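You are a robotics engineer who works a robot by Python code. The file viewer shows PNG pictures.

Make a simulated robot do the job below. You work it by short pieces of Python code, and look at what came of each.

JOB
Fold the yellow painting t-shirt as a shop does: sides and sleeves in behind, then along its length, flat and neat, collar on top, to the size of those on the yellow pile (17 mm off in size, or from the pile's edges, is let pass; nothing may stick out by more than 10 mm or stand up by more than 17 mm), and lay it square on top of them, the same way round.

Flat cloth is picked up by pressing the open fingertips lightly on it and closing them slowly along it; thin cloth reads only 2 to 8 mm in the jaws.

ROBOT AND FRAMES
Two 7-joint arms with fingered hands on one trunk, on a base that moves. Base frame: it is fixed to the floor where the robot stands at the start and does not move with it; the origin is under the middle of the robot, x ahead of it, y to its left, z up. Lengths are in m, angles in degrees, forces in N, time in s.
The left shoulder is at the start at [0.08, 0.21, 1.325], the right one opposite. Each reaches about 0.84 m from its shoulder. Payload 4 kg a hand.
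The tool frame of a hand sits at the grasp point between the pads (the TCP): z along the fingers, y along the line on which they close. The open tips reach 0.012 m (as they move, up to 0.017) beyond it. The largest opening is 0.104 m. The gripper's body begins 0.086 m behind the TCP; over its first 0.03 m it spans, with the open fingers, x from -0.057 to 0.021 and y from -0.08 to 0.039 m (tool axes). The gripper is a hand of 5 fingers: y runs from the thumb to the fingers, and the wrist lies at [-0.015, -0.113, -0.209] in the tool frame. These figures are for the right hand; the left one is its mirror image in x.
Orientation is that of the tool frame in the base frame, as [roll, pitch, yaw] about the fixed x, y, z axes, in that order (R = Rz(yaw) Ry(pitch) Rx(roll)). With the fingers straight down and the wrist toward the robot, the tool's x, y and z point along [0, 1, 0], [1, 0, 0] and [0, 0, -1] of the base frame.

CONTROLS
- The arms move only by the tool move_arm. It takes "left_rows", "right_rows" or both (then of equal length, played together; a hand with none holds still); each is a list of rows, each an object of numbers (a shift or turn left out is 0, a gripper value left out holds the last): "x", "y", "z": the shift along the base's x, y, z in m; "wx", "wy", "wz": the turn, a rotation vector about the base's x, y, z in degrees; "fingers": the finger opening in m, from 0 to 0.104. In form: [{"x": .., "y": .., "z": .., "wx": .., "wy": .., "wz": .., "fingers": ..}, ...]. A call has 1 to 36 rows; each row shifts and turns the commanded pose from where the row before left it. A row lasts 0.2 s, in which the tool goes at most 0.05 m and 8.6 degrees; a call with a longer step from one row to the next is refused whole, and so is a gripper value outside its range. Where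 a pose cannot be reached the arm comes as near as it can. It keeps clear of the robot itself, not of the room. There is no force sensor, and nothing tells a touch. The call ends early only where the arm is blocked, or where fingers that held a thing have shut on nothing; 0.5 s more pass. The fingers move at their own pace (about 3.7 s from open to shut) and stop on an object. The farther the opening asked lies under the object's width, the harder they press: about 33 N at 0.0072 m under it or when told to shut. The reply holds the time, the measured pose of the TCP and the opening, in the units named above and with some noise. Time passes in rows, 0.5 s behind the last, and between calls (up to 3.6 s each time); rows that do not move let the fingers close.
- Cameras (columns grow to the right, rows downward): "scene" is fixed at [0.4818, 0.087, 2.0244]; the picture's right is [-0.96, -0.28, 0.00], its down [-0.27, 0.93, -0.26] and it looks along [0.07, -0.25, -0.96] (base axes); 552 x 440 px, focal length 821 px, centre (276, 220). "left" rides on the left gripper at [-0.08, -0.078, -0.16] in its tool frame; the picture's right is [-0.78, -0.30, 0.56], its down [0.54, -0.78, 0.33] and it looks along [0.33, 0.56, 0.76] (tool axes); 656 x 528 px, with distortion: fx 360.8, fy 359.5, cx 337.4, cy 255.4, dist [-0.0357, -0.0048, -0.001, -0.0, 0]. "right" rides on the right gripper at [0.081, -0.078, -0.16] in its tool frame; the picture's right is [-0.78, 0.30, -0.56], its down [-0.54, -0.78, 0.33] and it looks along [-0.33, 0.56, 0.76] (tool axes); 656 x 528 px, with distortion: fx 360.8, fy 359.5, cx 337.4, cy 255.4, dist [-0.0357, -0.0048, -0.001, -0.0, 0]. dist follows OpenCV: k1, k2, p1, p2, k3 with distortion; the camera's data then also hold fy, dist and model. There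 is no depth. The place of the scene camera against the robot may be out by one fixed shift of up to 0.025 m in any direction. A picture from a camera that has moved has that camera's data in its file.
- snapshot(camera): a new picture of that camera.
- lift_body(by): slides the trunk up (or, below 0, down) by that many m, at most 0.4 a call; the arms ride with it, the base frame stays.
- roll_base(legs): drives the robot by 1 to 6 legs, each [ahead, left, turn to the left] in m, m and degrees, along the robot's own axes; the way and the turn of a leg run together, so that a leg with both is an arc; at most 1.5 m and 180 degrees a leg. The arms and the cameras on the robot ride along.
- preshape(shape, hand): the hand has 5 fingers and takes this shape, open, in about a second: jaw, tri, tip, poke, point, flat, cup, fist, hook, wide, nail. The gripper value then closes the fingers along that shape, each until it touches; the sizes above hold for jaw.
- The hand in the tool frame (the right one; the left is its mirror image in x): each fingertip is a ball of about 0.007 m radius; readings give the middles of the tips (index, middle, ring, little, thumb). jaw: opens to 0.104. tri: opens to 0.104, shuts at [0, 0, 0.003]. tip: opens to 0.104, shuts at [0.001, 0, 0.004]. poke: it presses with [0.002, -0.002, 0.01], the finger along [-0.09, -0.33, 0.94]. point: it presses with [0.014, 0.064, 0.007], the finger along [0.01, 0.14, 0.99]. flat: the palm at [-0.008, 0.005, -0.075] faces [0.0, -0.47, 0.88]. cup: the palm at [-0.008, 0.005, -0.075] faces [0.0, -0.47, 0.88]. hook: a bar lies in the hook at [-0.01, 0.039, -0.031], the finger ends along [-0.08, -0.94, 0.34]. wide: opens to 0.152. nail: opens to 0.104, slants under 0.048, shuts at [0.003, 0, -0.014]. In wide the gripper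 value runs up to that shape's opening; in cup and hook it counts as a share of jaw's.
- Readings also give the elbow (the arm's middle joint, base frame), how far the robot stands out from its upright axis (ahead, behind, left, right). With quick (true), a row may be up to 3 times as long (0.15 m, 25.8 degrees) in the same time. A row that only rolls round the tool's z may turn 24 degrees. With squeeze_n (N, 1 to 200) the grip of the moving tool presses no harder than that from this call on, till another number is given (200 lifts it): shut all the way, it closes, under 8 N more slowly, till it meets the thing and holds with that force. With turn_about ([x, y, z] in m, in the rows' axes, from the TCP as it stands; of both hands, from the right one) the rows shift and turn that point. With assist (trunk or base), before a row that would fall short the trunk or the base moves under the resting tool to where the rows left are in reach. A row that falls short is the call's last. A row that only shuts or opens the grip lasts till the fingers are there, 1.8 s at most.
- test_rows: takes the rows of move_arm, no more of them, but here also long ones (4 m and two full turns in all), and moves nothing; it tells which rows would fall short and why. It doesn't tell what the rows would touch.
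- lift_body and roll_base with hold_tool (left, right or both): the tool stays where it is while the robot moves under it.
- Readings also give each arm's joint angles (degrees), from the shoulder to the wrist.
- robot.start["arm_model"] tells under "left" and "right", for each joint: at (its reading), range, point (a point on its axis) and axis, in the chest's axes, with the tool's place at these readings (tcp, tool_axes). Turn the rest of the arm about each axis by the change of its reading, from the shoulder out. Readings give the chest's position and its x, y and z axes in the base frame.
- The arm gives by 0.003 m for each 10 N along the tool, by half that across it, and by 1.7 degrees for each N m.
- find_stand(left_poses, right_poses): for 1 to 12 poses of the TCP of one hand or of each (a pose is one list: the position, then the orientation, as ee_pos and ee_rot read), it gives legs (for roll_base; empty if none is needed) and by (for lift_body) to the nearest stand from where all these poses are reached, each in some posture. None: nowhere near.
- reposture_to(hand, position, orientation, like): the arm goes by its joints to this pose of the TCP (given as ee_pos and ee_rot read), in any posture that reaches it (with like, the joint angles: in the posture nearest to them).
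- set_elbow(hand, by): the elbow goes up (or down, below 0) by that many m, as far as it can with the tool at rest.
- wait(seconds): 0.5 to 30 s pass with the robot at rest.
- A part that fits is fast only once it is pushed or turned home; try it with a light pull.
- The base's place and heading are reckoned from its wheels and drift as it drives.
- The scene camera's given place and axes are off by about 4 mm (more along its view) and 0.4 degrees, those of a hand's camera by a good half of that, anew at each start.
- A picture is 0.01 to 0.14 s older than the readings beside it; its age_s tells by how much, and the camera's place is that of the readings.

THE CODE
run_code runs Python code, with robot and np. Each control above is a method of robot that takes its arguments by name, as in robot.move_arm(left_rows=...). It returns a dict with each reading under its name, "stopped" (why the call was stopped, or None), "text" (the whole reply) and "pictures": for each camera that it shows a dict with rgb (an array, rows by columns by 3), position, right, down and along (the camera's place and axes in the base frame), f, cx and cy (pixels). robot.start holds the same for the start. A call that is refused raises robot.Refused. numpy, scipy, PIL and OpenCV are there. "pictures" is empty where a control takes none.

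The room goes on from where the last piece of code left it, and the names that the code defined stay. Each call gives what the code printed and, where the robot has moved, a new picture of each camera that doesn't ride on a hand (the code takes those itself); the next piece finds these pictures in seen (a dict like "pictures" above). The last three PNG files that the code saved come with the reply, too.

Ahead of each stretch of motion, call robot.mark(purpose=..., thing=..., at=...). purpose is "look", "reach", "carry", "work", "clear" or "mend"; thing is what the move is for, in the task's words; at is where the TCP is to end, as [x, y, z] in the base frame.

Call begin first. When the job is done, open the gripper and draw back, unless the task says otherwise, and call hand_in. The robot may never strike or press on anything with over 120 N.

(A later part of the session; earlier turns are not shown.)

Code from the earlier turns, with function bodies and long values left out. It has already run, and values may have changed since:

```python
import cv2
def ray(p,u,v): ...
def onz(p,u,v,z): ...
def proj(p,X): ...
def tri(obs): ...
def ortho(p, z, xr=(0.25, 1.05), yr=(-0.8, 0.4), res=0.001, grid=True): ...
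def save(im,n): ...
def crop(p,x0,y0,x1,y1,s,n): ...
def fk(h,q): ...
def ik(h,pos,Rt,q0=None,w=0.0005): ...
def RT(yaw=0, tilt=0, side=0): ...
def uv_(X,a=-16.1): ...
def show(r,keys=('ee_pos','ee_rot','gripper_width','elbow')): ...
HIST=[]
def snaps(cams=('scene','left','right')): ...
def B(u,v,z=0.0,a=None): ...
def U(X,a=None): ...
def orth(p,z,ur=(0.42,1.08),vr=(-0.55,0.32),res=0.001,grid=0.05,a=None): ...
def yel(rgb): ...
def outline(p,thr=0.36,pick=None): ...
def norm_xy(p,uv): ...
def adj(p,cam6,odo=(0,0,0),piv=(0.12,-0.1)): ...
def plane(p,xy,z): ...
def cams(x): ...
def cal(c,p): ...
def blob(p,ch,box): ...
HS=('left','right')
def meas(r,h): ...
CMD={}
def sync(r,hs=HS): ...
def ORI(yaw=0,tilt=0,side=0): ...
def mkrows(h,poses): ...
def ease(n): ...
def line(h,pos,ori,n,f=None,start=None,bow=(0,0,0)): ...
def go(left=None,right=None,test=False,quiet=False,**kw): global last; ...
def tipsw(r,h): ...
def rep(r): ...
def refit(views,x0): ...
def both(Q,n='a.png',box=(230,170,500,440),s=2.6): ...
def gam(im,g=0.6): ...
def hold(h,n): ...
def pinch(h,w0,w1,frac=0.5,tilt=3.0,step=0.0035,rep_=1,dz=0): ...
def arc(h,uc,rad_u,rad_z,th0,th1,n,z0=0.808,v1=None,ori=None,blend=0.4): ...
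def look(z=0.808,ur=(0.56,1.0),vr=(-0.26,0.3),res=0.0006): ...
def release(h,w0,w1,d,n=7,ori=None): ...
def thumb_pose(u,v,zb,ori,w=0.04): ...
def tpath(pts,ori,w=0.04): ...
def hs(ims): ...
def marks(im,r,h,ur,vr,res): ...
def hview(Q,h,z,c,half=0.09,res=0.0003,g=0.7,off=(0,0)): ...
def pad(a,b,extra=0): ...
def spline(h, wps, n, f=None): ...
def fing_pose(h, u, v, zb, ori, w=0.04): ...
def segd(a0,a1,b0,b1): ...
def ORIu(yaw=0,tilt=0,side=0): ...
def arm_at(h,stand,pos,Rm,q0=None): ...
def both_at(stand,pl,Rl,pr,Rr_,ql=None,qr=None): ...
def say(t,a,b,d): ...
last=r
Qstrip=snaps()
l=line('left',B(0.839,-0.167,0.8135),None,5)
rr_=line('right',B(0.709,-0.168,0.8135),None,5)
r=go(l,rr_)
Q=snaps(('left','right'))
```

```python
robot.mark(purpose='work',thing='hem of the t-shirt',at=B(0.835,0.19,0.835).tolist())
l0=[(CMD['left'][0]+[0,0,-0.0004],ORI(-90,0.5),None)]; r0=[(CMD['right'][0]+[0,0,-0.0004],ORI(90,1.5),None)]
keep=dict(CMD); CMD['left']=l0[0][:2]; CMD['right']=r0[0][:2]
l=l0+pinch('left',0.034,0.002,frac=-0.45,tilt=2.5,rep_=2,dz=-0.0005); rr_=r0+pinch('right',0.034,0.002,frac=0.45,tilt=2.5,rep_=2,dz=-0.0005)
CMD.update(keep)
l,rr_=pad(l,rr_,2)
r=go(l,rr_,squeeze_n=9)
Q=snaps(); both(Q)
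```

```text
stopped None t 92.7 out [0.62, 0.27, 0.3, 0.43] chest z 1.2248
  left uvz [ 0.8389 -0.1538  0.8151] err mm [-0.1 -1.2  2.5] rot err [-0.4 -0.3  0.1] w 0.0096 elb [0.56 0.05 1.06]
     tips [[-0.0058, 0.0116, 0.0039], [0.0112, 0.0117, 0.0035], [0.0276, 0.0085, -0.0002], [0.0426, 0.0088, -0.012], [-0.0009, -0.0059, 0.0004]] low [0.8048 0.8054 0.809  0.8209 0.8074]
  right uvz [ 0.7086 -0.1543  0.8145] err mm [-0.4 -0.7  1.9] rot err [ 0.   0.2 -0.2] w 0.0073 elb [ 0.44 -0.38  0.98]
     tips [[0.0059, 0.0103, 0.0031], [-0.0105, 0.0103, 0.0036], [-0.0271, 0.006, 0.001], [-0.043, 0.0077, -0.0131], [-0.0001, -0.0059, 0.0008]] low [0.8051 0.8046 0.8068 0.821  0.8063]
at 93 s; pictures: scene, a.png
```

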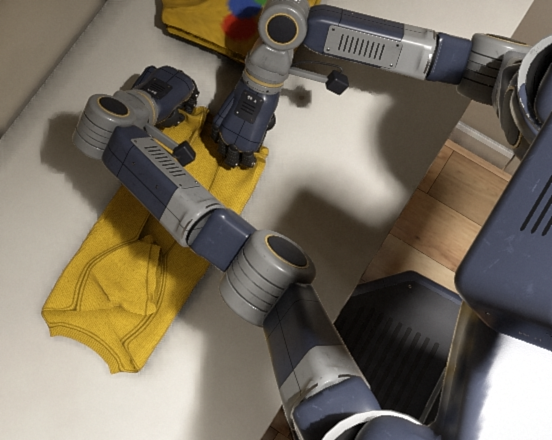

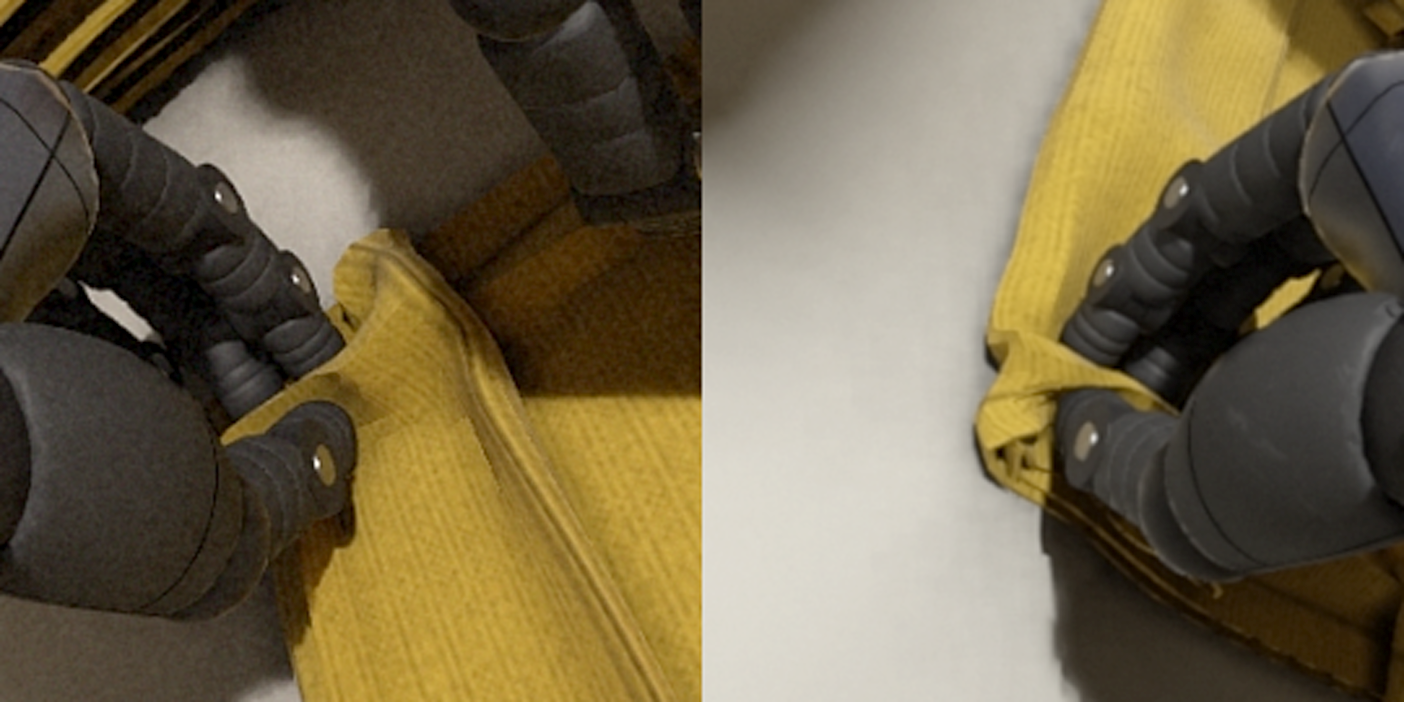

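```python
l=line('left',B(0.839,-0.148,0.852),ORI(-90,3),6); rr_=line('right',B(0.709,-0.149,0.852),ORI(90,2),6)
r=go(l,rr_)
Q=snaps(); both(Q,box=(230,170,560,520),s=2.1)
crop(Q['scene'],130,50,310,230,5,'b.png');
```

```text
stopped None t 94.4 out [0.62, 0.27, 0.3, 0.44] chest z 1.2247
  left uvz [ 0.8387 -0.1481  0.8522] err mm [-0.3 -0.1  0.2] rot err [-0.1 -0.1 -0. ] w 0.0073 elb [0.56 0.04 1.06]
     tips [[-0.0057, 0.0106, 0.0044], [0.0111, 0.0098, 0.0044], [0.0277, 0.0052, -0.0002], [0.043, 0.0076, -0.0129], [-0.0006, -0.0057, 0.0018]] low [0.8414 0.8414 0.8457 0.8586 0.8431]
  right uvz [ 0.709  -0.1488  0.8525] err mm [0.  0.2 0.5] rot err [ 0.5 -0.1 -0.1] w 0.0073 elb [ 0.45 -0.38  0.98]
     tips [[0.0057, 0.0092, 0.0032], [-0.0105, 0.0103, 0.0036], [-0.0271, 0.006, 0.001], [-0.043, 0.0077, -0.0131], [-0.0001, -0.0059, 0.0008]] low [0.8427 0.8424 0.8448 0.8589 0.8444]
at 94 s; pictures: scene, a.png, b.png
```

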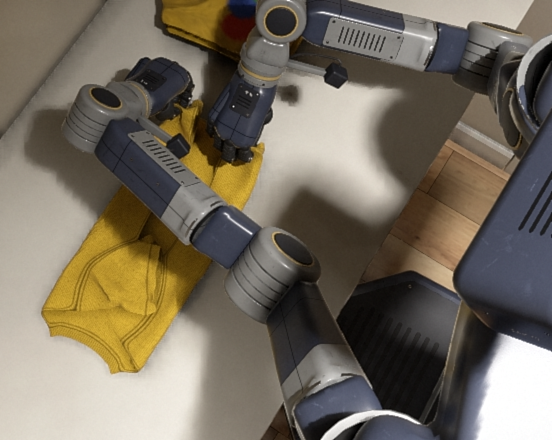

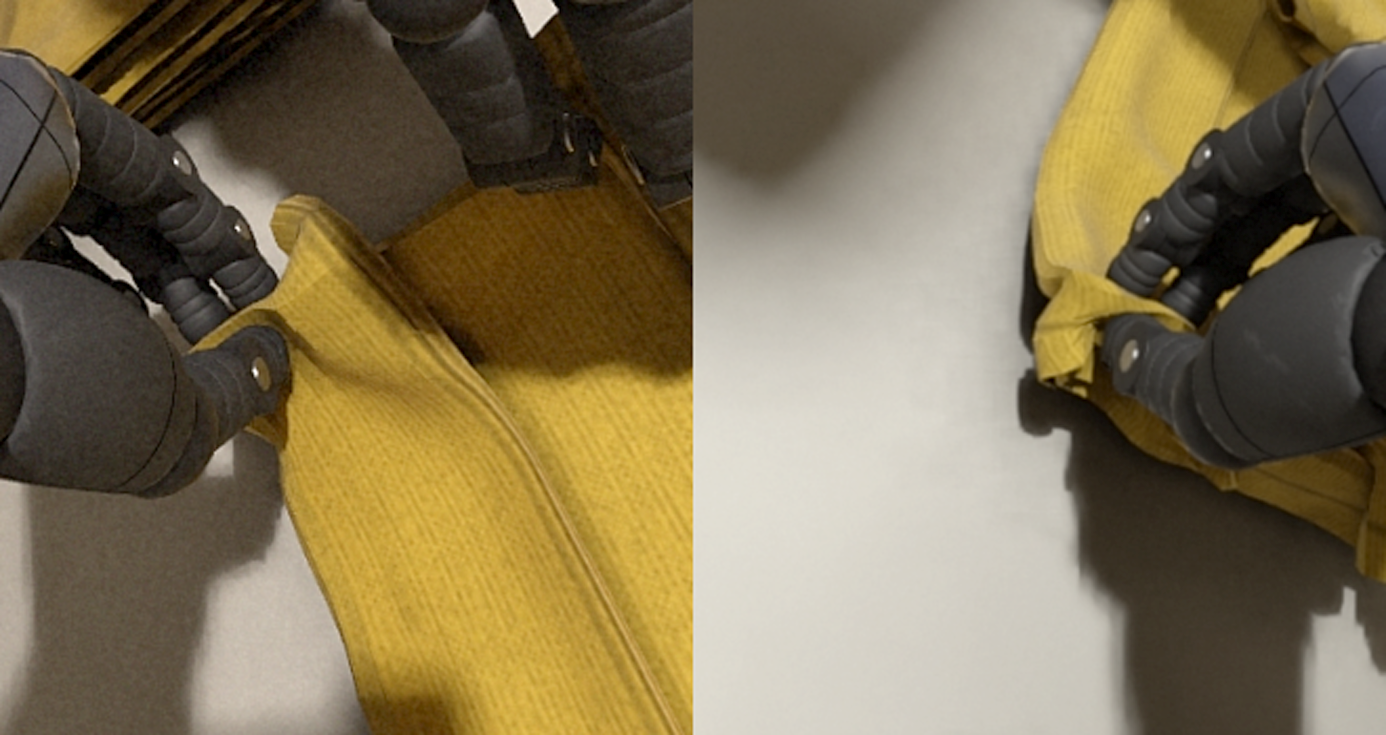

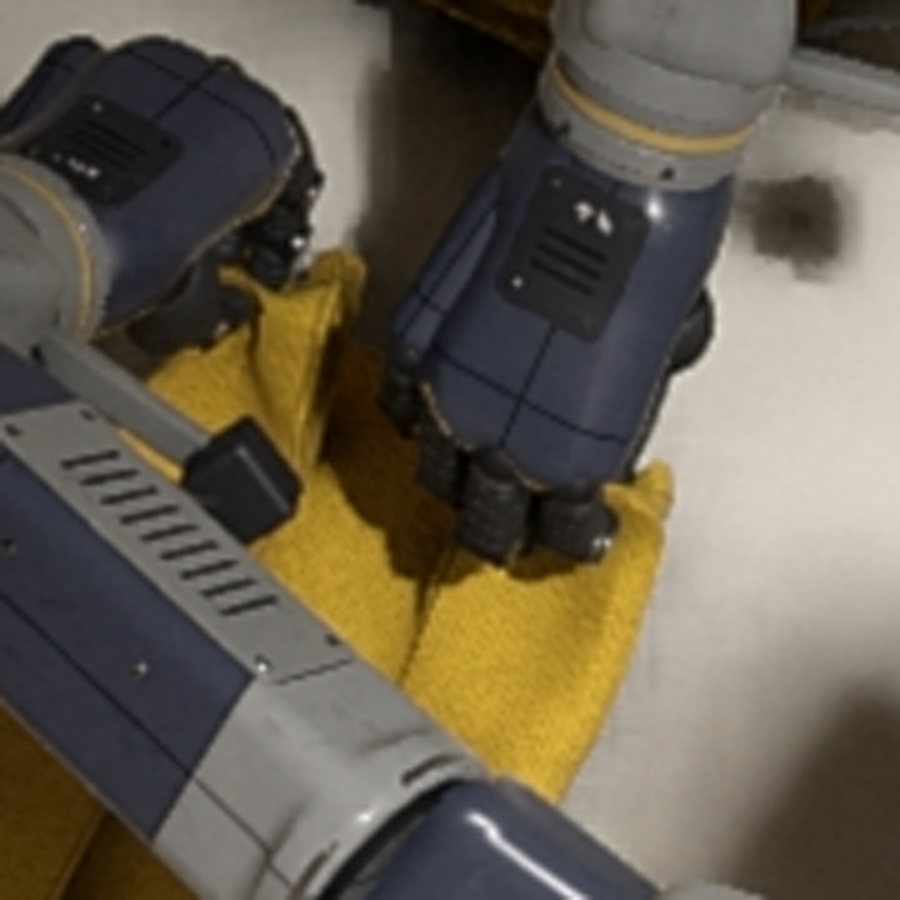

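```python
cl,cr,cs_=cal('left',Q['left']),cal('right',Q['right']),cal('scene',Q['scene'])
for z in (0.805,0.815,0.825,0.835):
    print(z,'L',U(onz(cl,411,287,z)).round(3),U(onz(cl,454,256,z)).round(3),'R',U(onz(cr,328,384,z)).round(3),U(onz(cr,371,403,z)).round(3),U(onz(cr,404,422,z)).round(3),U(onz(cr,428,431,z)).round(3),'S',U(onz(cs_,130+340/5,50+335/5,z)).round(3))
save(gam(cv2.resize(Q['right']['rgb'][270:490,250:490],None,fx=5,fy=5,interpolation=cv2.INTER_CUBIC),0.5),'a.png')
save(gam(cv2.resize(Q['left']['rgb'][230:450,300:540],None,fx=5,fy=5,interpolation=cv2.INTER_CUBIC),0.55),'b.png')
```

```text
0.805 L [ 0.808 -0.174  0.805] [ 0.776 -0.177  0.805] R [ 0.749 -0.165  0.805] [ 0.786 -0.163  0.805] [ 0.819 -0.164  0.805] [ 0.844 -0.162  0.805] S [ 0.809 -0.169  0.805]
0.815 L [ 0.806 -0.168  0.815] [ 0.775 -0.171  0.815] R [ 0.743 -0.168  0.815] [ 0.779 -0.166  0.815] [ 0.81  -0.168  0.815] [ 0.833 -0.165  0.815] S [ 0.806 -0.166  0.815]
0.825 L [ 0.803 -0.163  0.825] [ 0.774 -0.166  0.825] R [ 0.737 -0.172  0.825] [ 0.771 -0.17   0.825] [ 0.8   -0.171  0.825] [ 0.823 -0.169  0.825] S [ 0.803 -0.163  0.825]
0.835 L [ 0.801 -0.158  0.835] [ 0.773 -0.16   0.835] R [ 0.732 -0.176  0.835] [ 0.763 -0.174  0.835] [ 0.791 -0.175  0.835] [ 0.813 -0.173  0.835] S [ 0.8   -0.16   0.835]
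at 94 s; pictures: a.png, b.png
```

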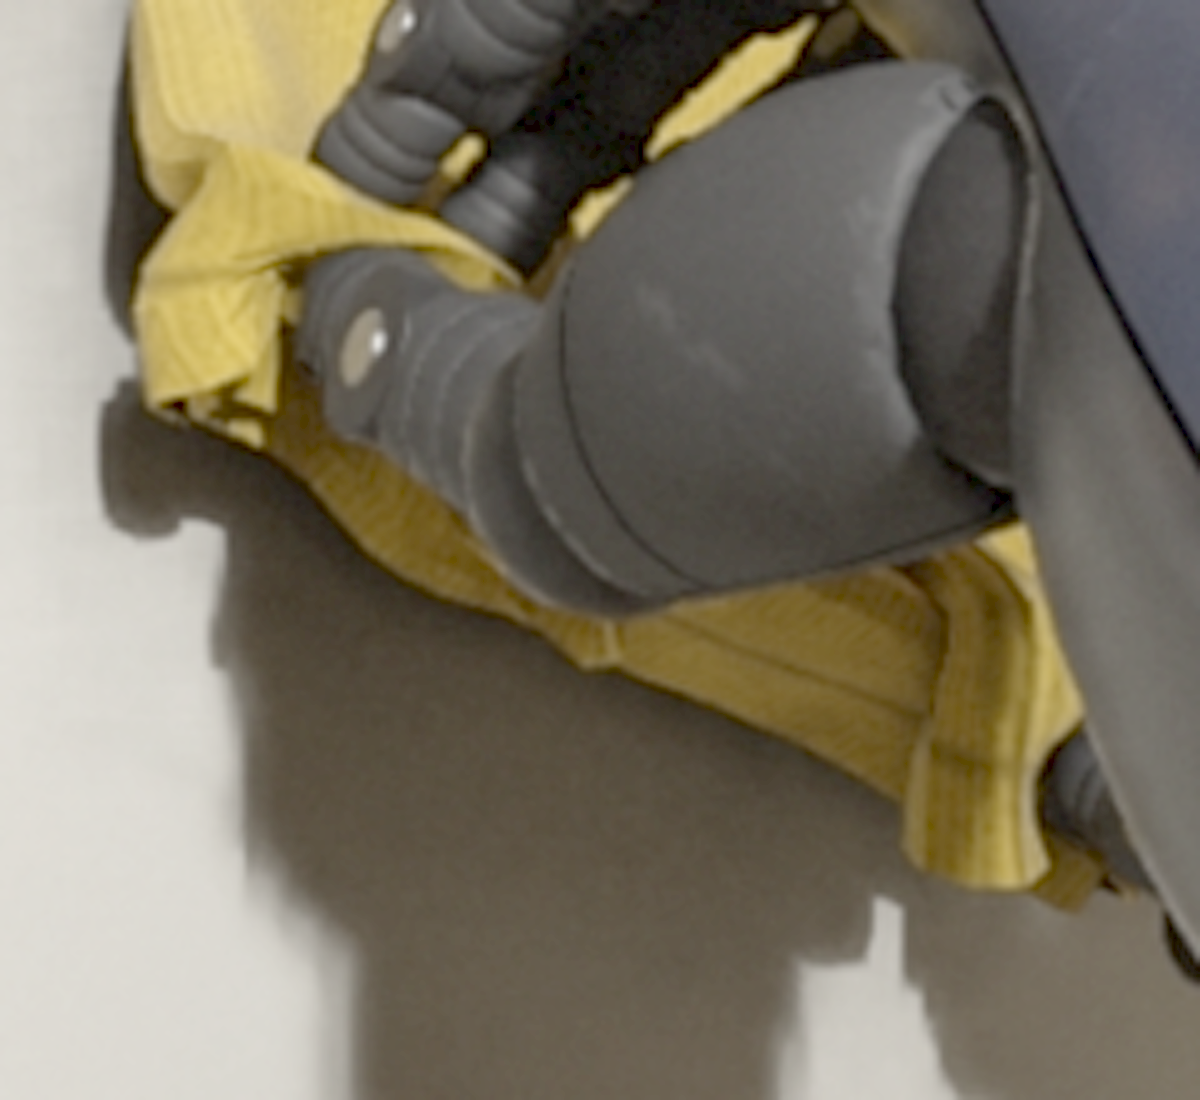

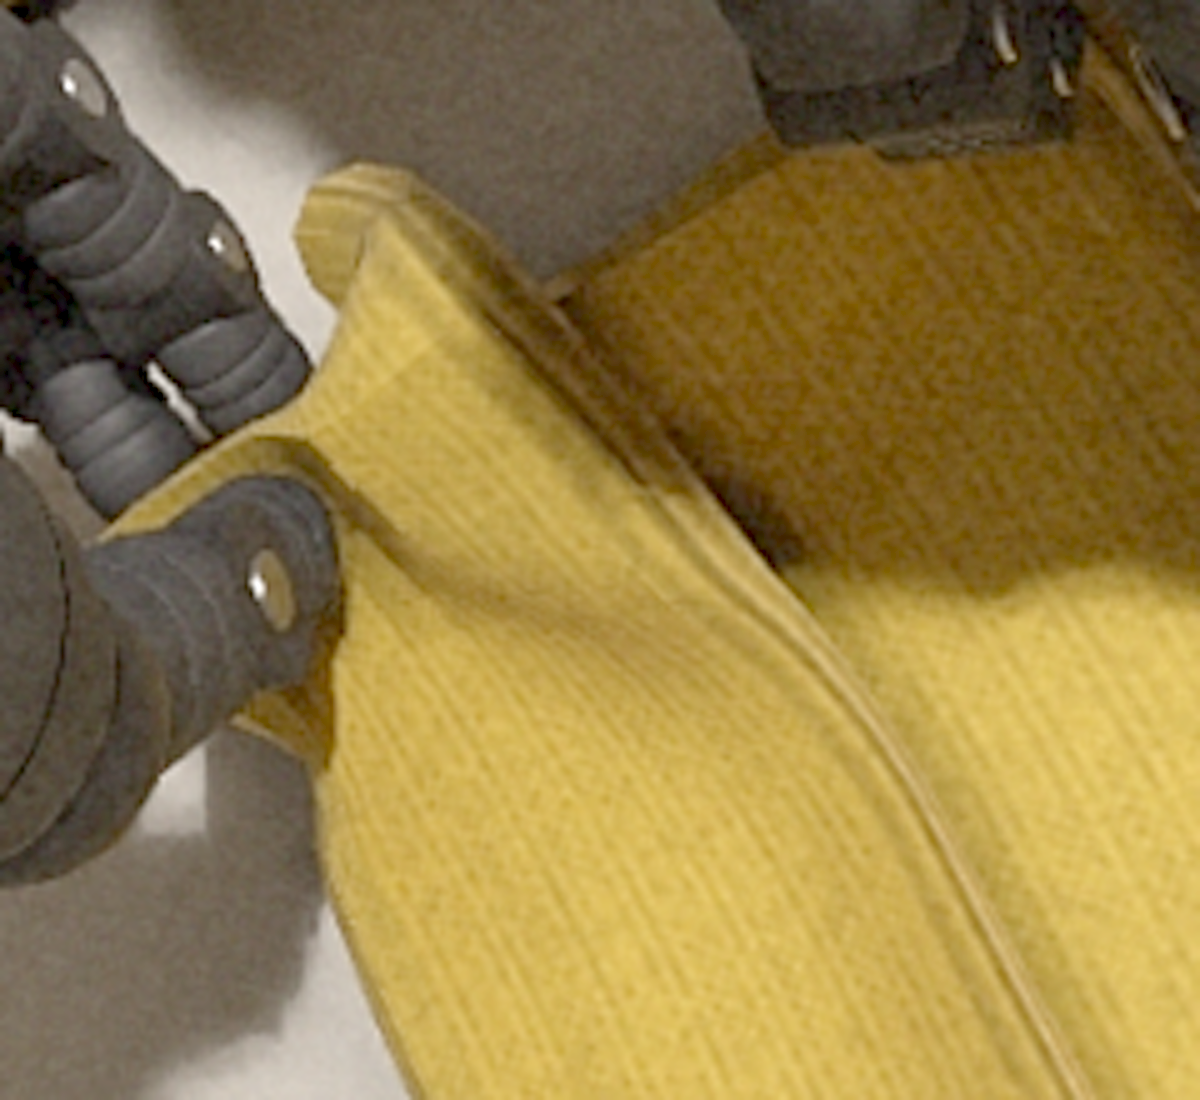

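```python
Qp=HIST[-2]; Q0=HIST[-3]
save(hs([gam(orth(cal('right',q['right']),0.805,(0.66,0.88),(-0.23,-0.09),0.0003,0.01),0.5) for q in (Q0,Qp,Q)]),'a.png')
save(hs([gam(orth(cal('left',q['left']),0.805,(0.70,0.90),(-0.23,-0.09),0.0003,0.01),0.5) for q in (Q0,Qp,Q)]),'b.png')
save(gam(cv2.resize(Qp['right']['rgb'][270:490,250:490],None,fx=5,fy=5,interpolation=cv2.INTER_CUBIC),0.5),'c.png')
```

```text
at 94 s; pictures: a.png, b.png, c.png
```

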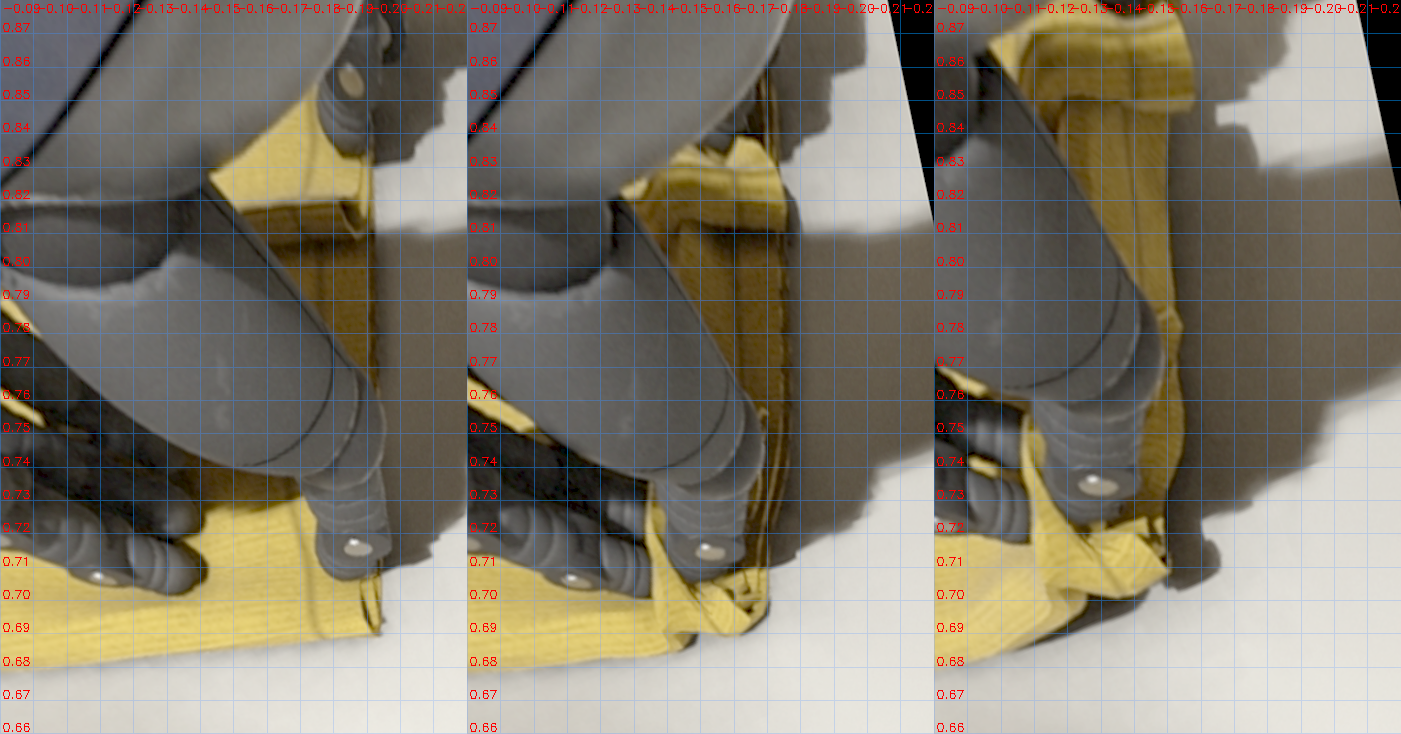

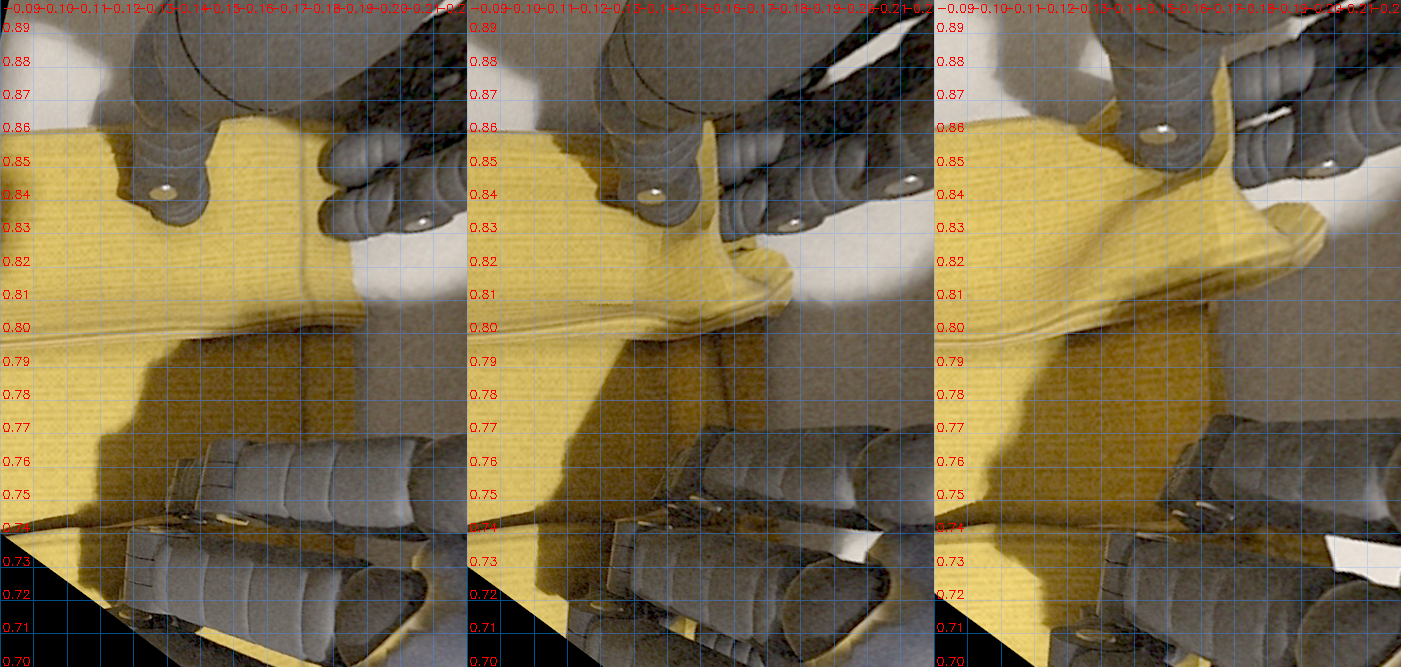

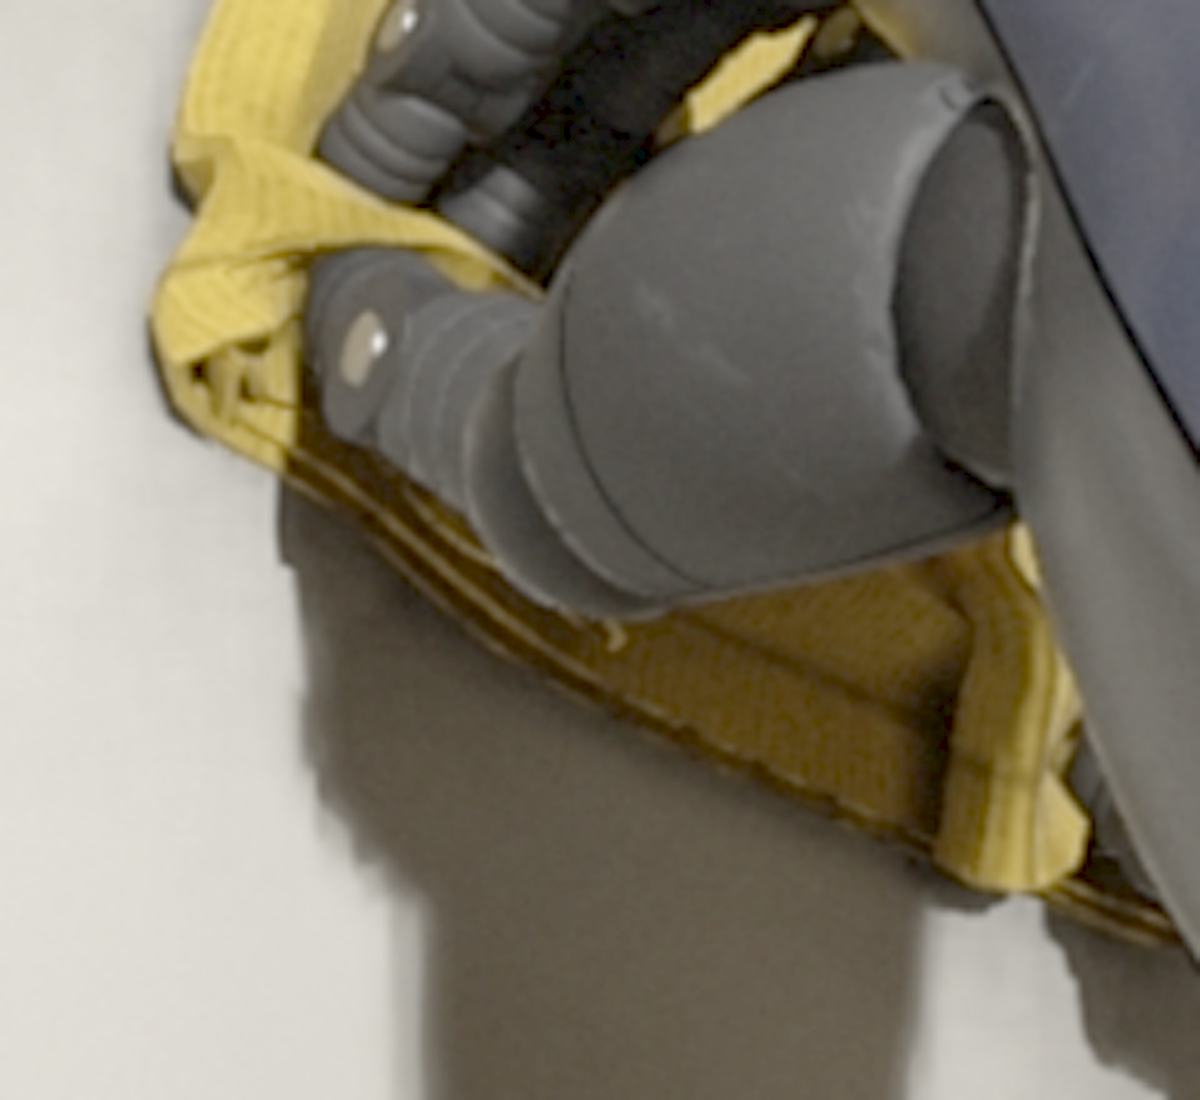

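```python
l=spline('left',[((0.838,-0.085,0.915),ORI(-90,8)),((0.837,0.012,0.964),ORI(-90,14))],9)
rr_=spline('right',[((0.706,-0.085,0.915),ORI(90,-4)),((0.704,0.012,0.964),ORI(90,-10))],9)
go(l,rr_,test=True)
r=go(l,rr_)
Q=look()
```

```text
every row is in reach
left fingertips at the last pose, as now bent (base frame): [[0.809, -0.191, 0.963], [0.825, -0.194, 0.963], [0.842, -0.193, 0.966], [0.858, -0.196, 0.978], [0.817, -0.176, 0.961]]
right fingertips at the last pose, as now bent (base frame): [[0.684, -0.141, 0.96], [0.701, -0.144, 0.959], [0.715, -0.151, 0.962], [0.732, -0.15, 0.975], [0.686, -0.157, 0.964]]
stopped None t 101.0 out [0.62, 0.27, 0.3, 0.37] chest z 1.2253
  left uvz [0.837  0.0115 0.9646] err mm [ 0.  -0.5  0.6] rot err [-0.  -0.2 -0.1] w 0.0065 elb [0.58 0.08 1.05]
     tips [[-0.0049, 0.0116, 0.0041], [0.0107, 0.0106, 0.0049], [0.0277, 0.0052, -0.0002], [0.043, 0.0076, -0.0129], [-0.0009, -0.0062, 0.0006]] low [0.9564 0.9554 0.9591 0.9721 0.9555]
  right uvz [0.7039 0.0128 0.9643] err mm [-0.1  0.8  0.3] rot err [ 0.5  0.1 -0. ] w 0.0073 elb [ 0.6  -0.31  1.06]
     tips [[0.0057, 0.0092, 0.0032], [-0.0105, 0.0103, 0.0036], [-0.0271, 0.006, 0.001], [-0.043, 0.0077, -0.0131], [-0.0001, -0.0059, 0.0008]] low [0.9526 0.952  0.9552 0.9688 0.9575]
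at 101 s; pictures: scene, a.png, c.png
```

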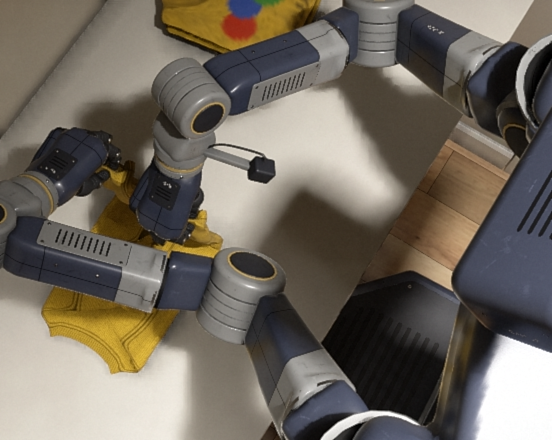

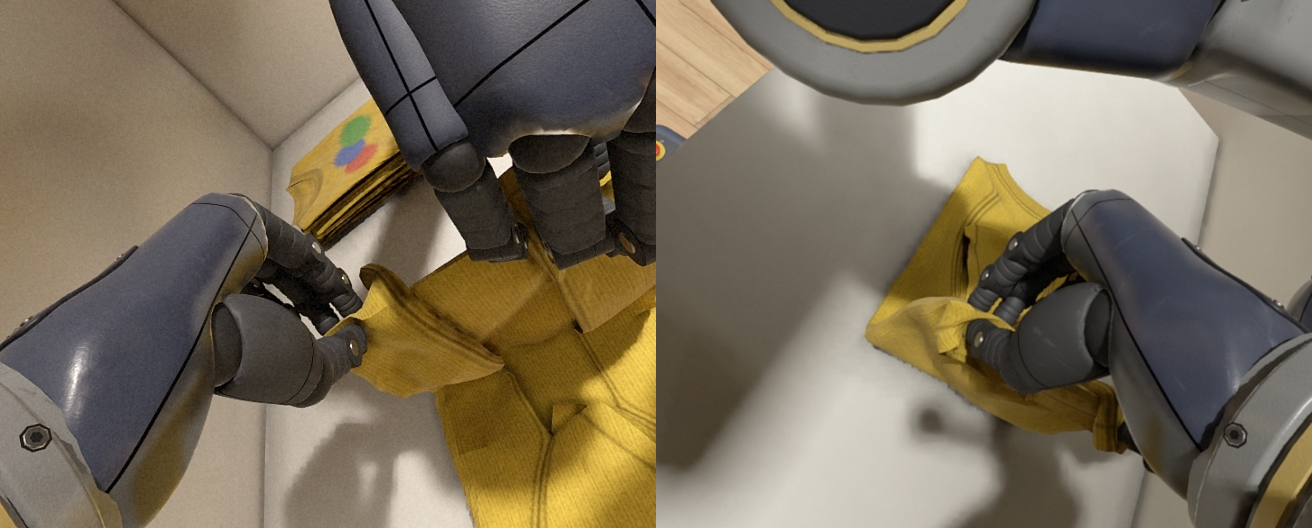

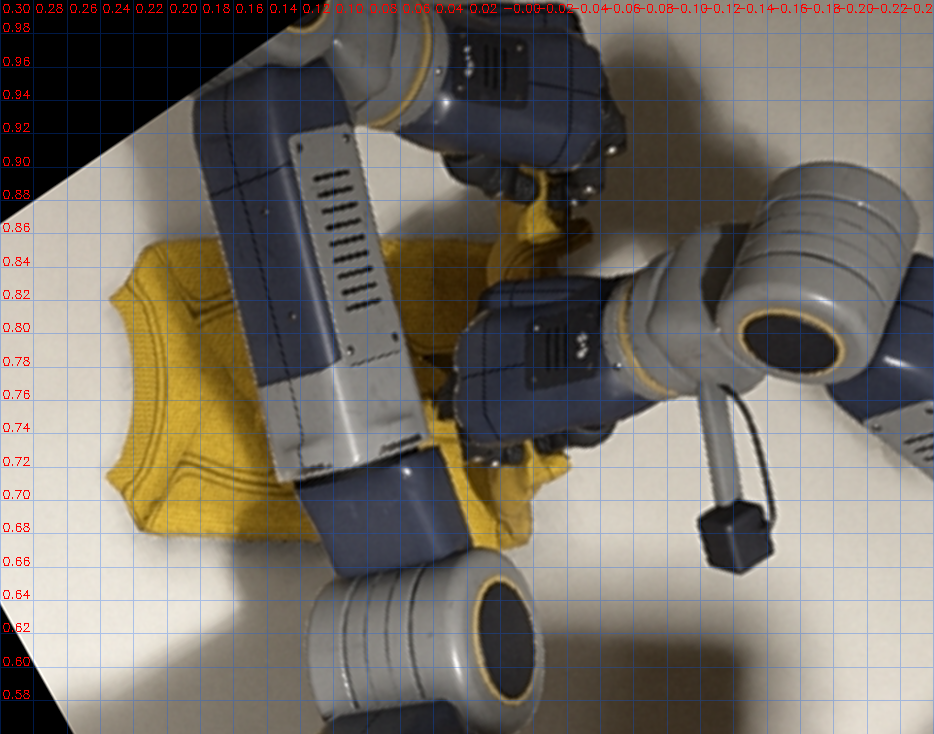

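```python
save(gam(cv2.resize(Q['right']['rgb'][250:490,190:500],None,fx=4,fy=4,interpolation=cv2.INTER_CUBIC),0.55),'a.png')
save(gam(cv2.resize(Q['left']['rgb'][150:450,310:656],None,fx=3.5,fy=3.5,interpolation=cv2.INTER_CUBIC),0.6),'b.png')
print(last['left_joint angles'],last['right_joint angles'])
l=spline('left',[((0.837,0.095,0.922),ORI(-90,20)),((0.837,0.155,0.862),ORI(-90,24))],9)
rr_=spline('right',[((0.703,0.095,0.922),ORI(90,-15)),((0.703,0.155,0.862),ORI(90,-18))],9)
t=go(l,rr_,test=True)
```

```text
[-24.5, 57.2, 46.2, 61.4, 14.6, -111.8, -89.0] [15.5, 59.2, -63.9, 91.2, 69.5, -88.3, -25.9]
every row is in reach
left fingertips at the last pose, as now bent (base frame): [[0.842, -0.053, 0.864], [0.858, -0.055, 0.863], [0.875, -0.053, 0.865], [0.891, -0.054, 0.877], [0.85, -0.037, 0.859]]
right fingertips at the last pose, as now bent (base frame): [[0.716, -0.002, 0.857], [0.733, -0.005, 0.856], [0.747, -0.012, 0.859], [0.764, -0.01, 0.872], [0.718, -0.018, 0.863]]
at 102 s; pictures: scene, a.png, b.png
```

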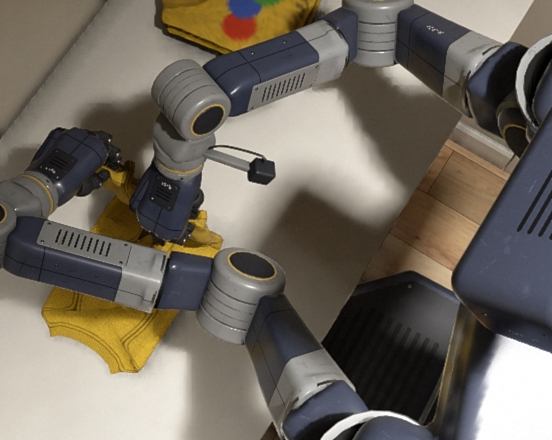

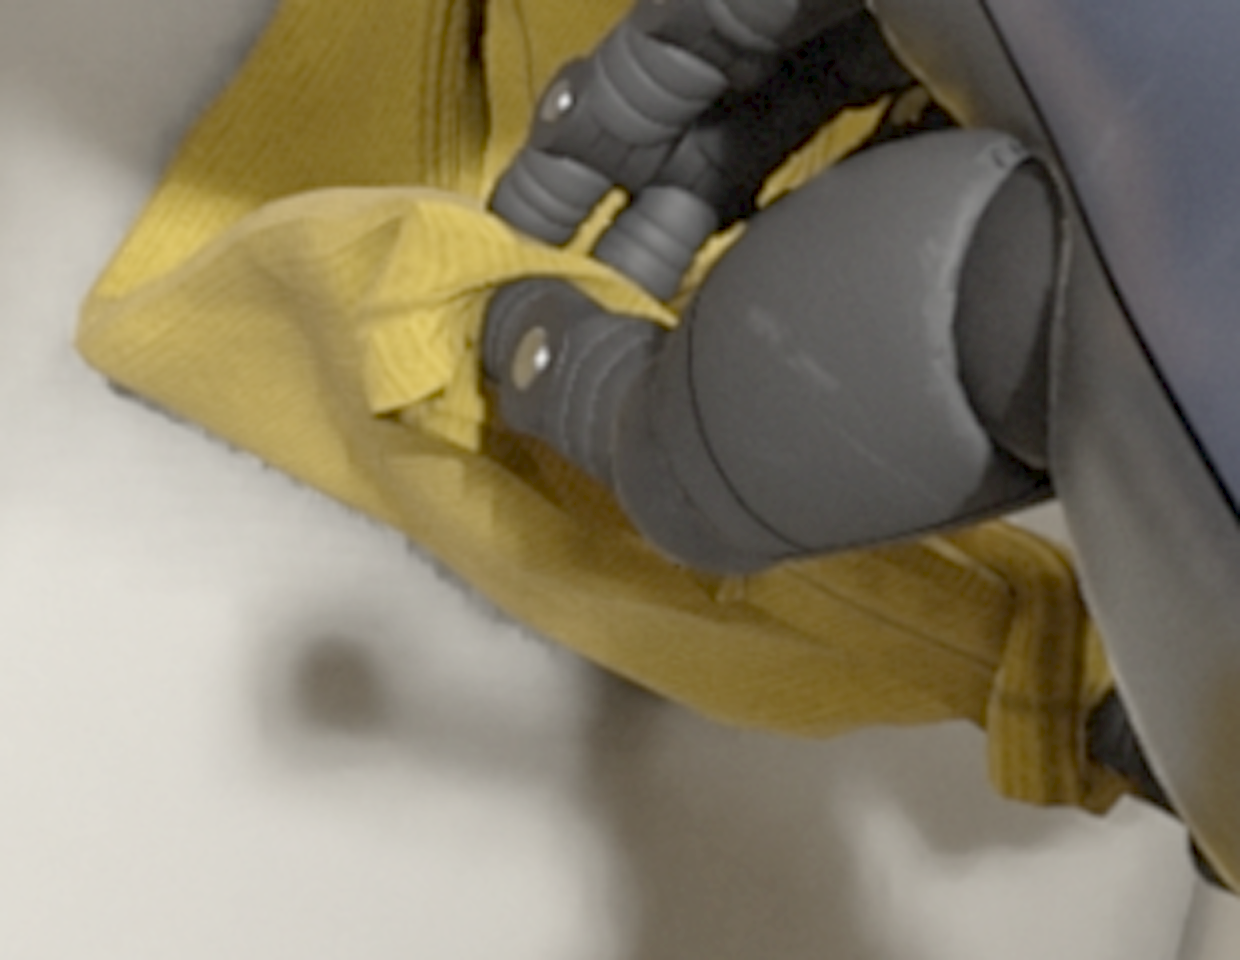

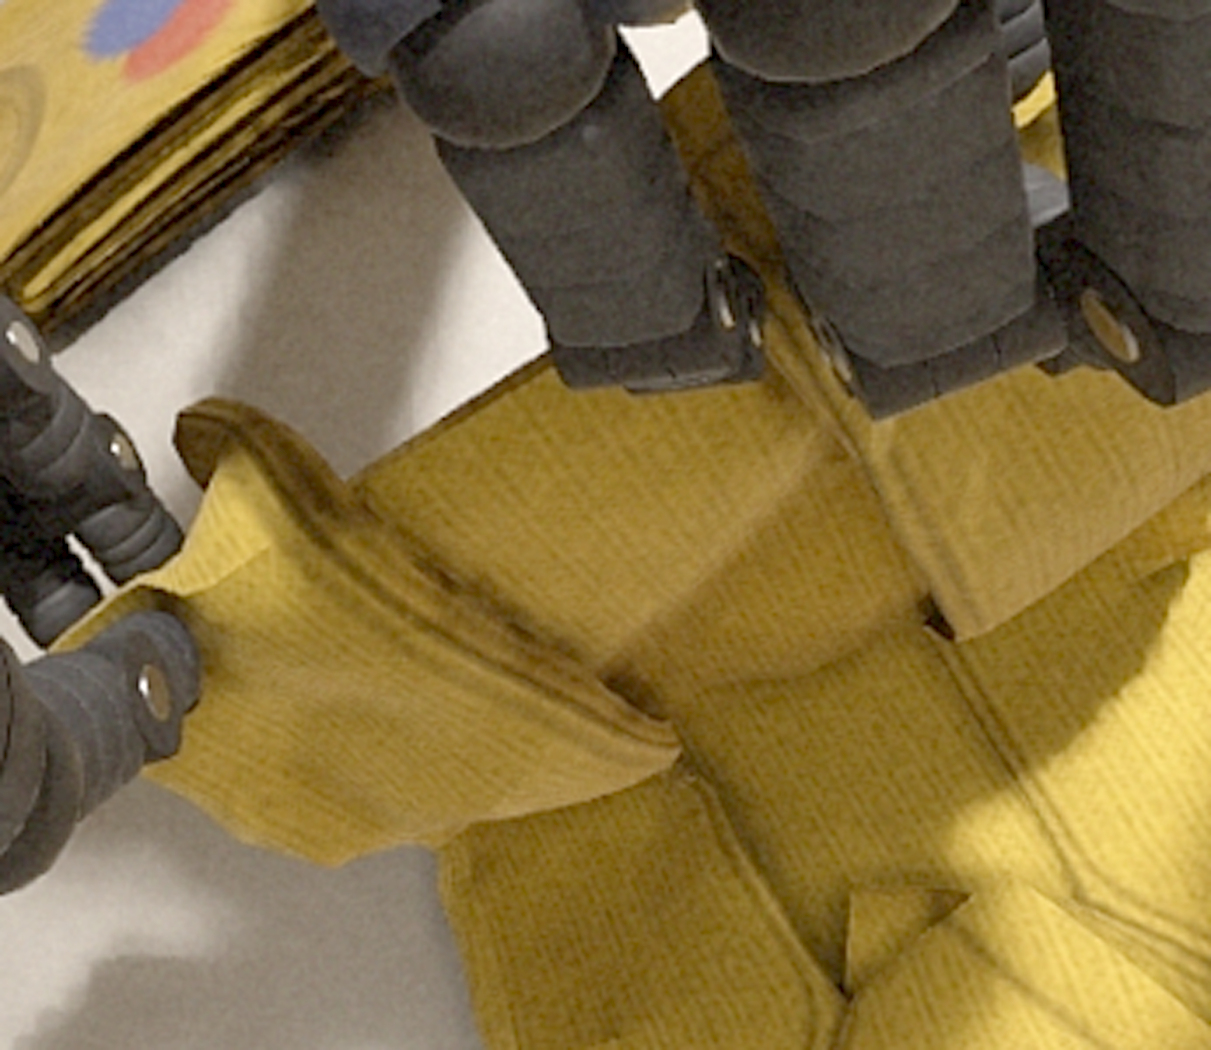

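```python
cl,cr=cal('left',Q['left']),cal('right',Q['right'])
for z in (0.92,0.94,0.95,0.96,0.97):
    print(z,'L',U(onz(cl,410,289,z)).round(3),U(onz(cl,467,251,z)).round(3),'R',U(onz(cr,425,385,z)).round(3),U(onz(cr,442,397,z)).round(3))
r=go(l,rr_)
print(last['left_joint angles'],last['right_joint angles'])
Q=look(z=0.812)
```

```text
0.92 L [ 0.809 -0.024  0.92 ] [ 0.767 -0.026  0.92 ] R [0.823 0.02  0.92 ] [0.843 0.018 0.92 ]
0.94 L [ 0.803 -0.008  0.94 ] [ 0.765 -0.01   0.94 ] R [0.805 0.014 0.94 ] [0.823 0.013 0.94 ]
0.95 L [0.8   0.001 0.95 ] [ 0.765 -0.002  0.95 ] R [0.796 0.011 0.95 ] [0.813 0.01  0.95 ]
0.96 L [0.797 0.009 0.96 ] [0.764 0.007 0.96 ] R [0.787 0.009 0.96 ] [0.803 0.008 0.96 ]
0.97 L [0.794 0.017 0.97 ] [0.764 0.015 0.97 ] R [0.778 0.006 0.97 ] [0.793 0.005 0.97 ]
stopped None t 104.8 out [0.62, 0.27, 0.41, 0.29] chest z 1.2255
  left uvz [0.8371 0.1553 0.8627] err mm [0.1 0.3 0.7] rot err [-0.  -0.2 -0.1] w 0.0065 elb [0.59 0.19 1.03]
     tips [[-0.0049, 0.0116, 0.0041], [0.0107, 0.0106, 0.0049], [0.0277, 0.0052, -0.0002], [0.043, 0.0076, -0.0129], [-0.0009, -0.0062, 0.0006]] low [0.8567 0.8556 0.8581 0.8707 0.8526]
  right uvz [0.7033 0.1554 0.8619] err mm [ 0.3  0.4 -0.1] rot err [ 0.1 -0.1  0. ] w 0.0073 elb [ 0.62 -0.17  1.08]
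     tips [[0.0057, 0.0092, 0.0032], [-0.0105, 0.0103, 0.0036], [-0.0271, 0.006, 0.001], [-0.043, 0.0077, -0.0131], [-0.0001, -0.0059, 0.0008]] low [0.849  0.8483 0.8522 0.8651 0.856 ]
[2.2, 53.3, 46.6, 37.6, 18.8, -110.6, -112.6] [-15.9, 61.5, -67.5, 58.1, 61.5, -74.1, -23.0]
at 105 s; pictures: scene, a.png, c.png
```

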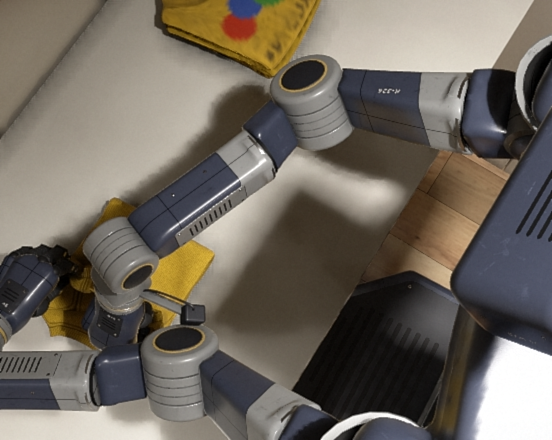

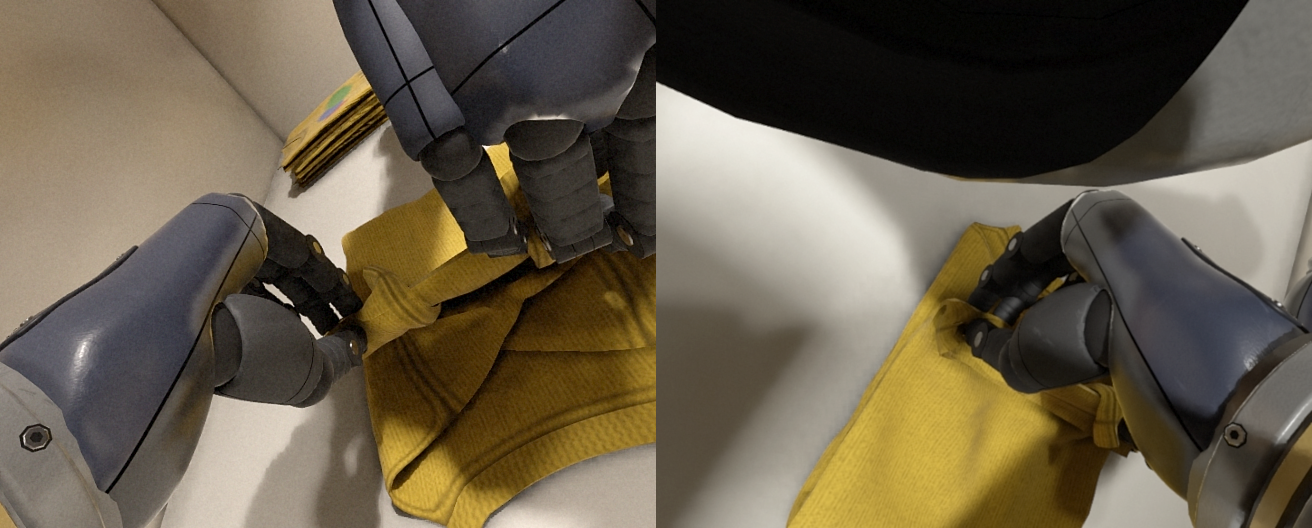

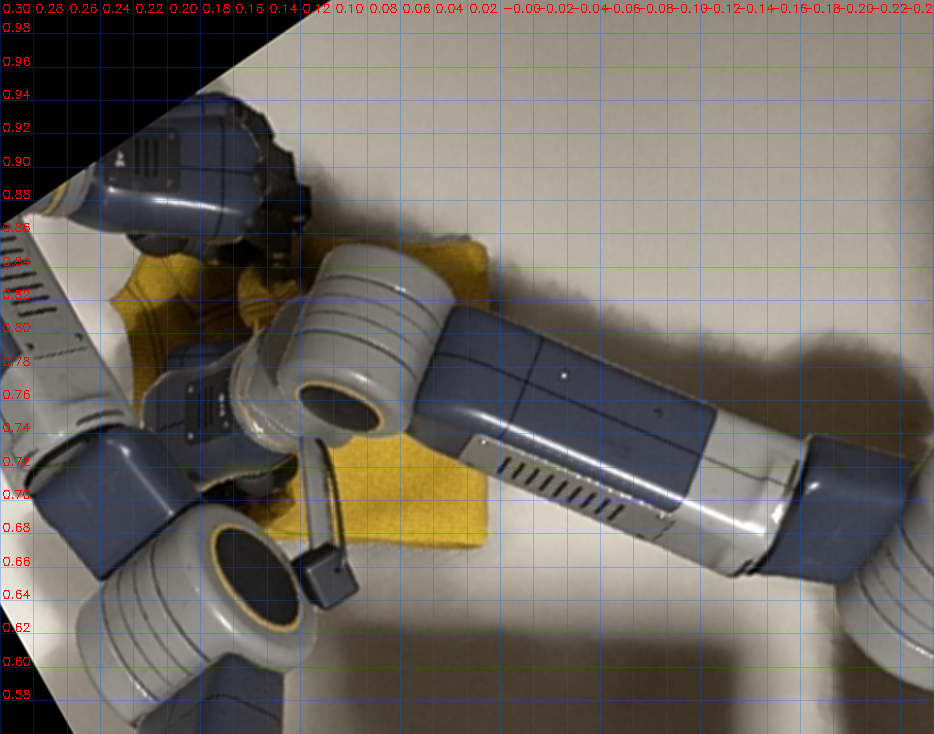

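```python
l=line('left',B(0.837,0.173,0.838),ORI(-90,24),5); rr_=line('right',B(0.703,0.173,0.839),ORI(90,-14),5)
go(l,rr_,test=True)
r=go(l,rr_)
print(last['left_joint angles'],last['right_joint angles'])
Q=look(z=0.812)
```

```text
every row is in reach
left fingertips at the last pose, as now bent (base frame): [[0.846, -0.036, 0.84], [0.862, -0.037, 0.839], [0.879, -0.036, 0.841], [0.895, -0.037, 0.853], [0.854, -0.019, 0.835]]
right fingertips at the last pose, as now bent (base frame): [[0.72, 0.016, 0.834], [0.737, 0.013, 0.834], [0.752, 0.006, 0.837], [0.768, 0.007, 0.85], [0.722, 0.0, 0.84]]
stopped None t 106.9 out [0.62, 0.27, 0.43, 0.29] chest z 1.2241
  left uvz [0.8368 0.1724 0.8389] err mm [-0.2 -0.6  0.9] rot err [-0.  -0.2 -0.1] w 0.0065 elb [0.59 0.21 1.04]
     tips [[-0.0049, 0.0116, 0.0041], [0.0107, 0.0106, 0.0049], [0.0277, 0.0052, -0.0002], [0.043, 0.0076, -0.0129], [-0.0009, -0.0062, 0.0006]] low [0.8329 0.8318 0.8343 0.8469 0.8288]
  right uvz [0.7033 0.1732 0.8389] err mm [ 0.3  0.2 -0.1] rot err [0.  0.1 0.1] w 0.0073 elb [ 0.61 -0.17  1.07]
     tips [[0.0057, 0.0092, 0.0032], [-0.0105, 0.0103, 0.0036], [-0.0271, 0.006, 0.001], [-0.043, 0.0077, -0.0131], [-0.0001, -0.0059, 0.0008]] low [0.8266 0.8259 0.8294 0.8427 0.8326]
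[6.9, 54.0, 45.1, 30.3, 17.6, -107.6, -116.5] [-17.1, 59.6, -67.8, 54.9, 62.7, -67.5, -25.5]
at 107 s; pictures: scene, a.png, c.png
```

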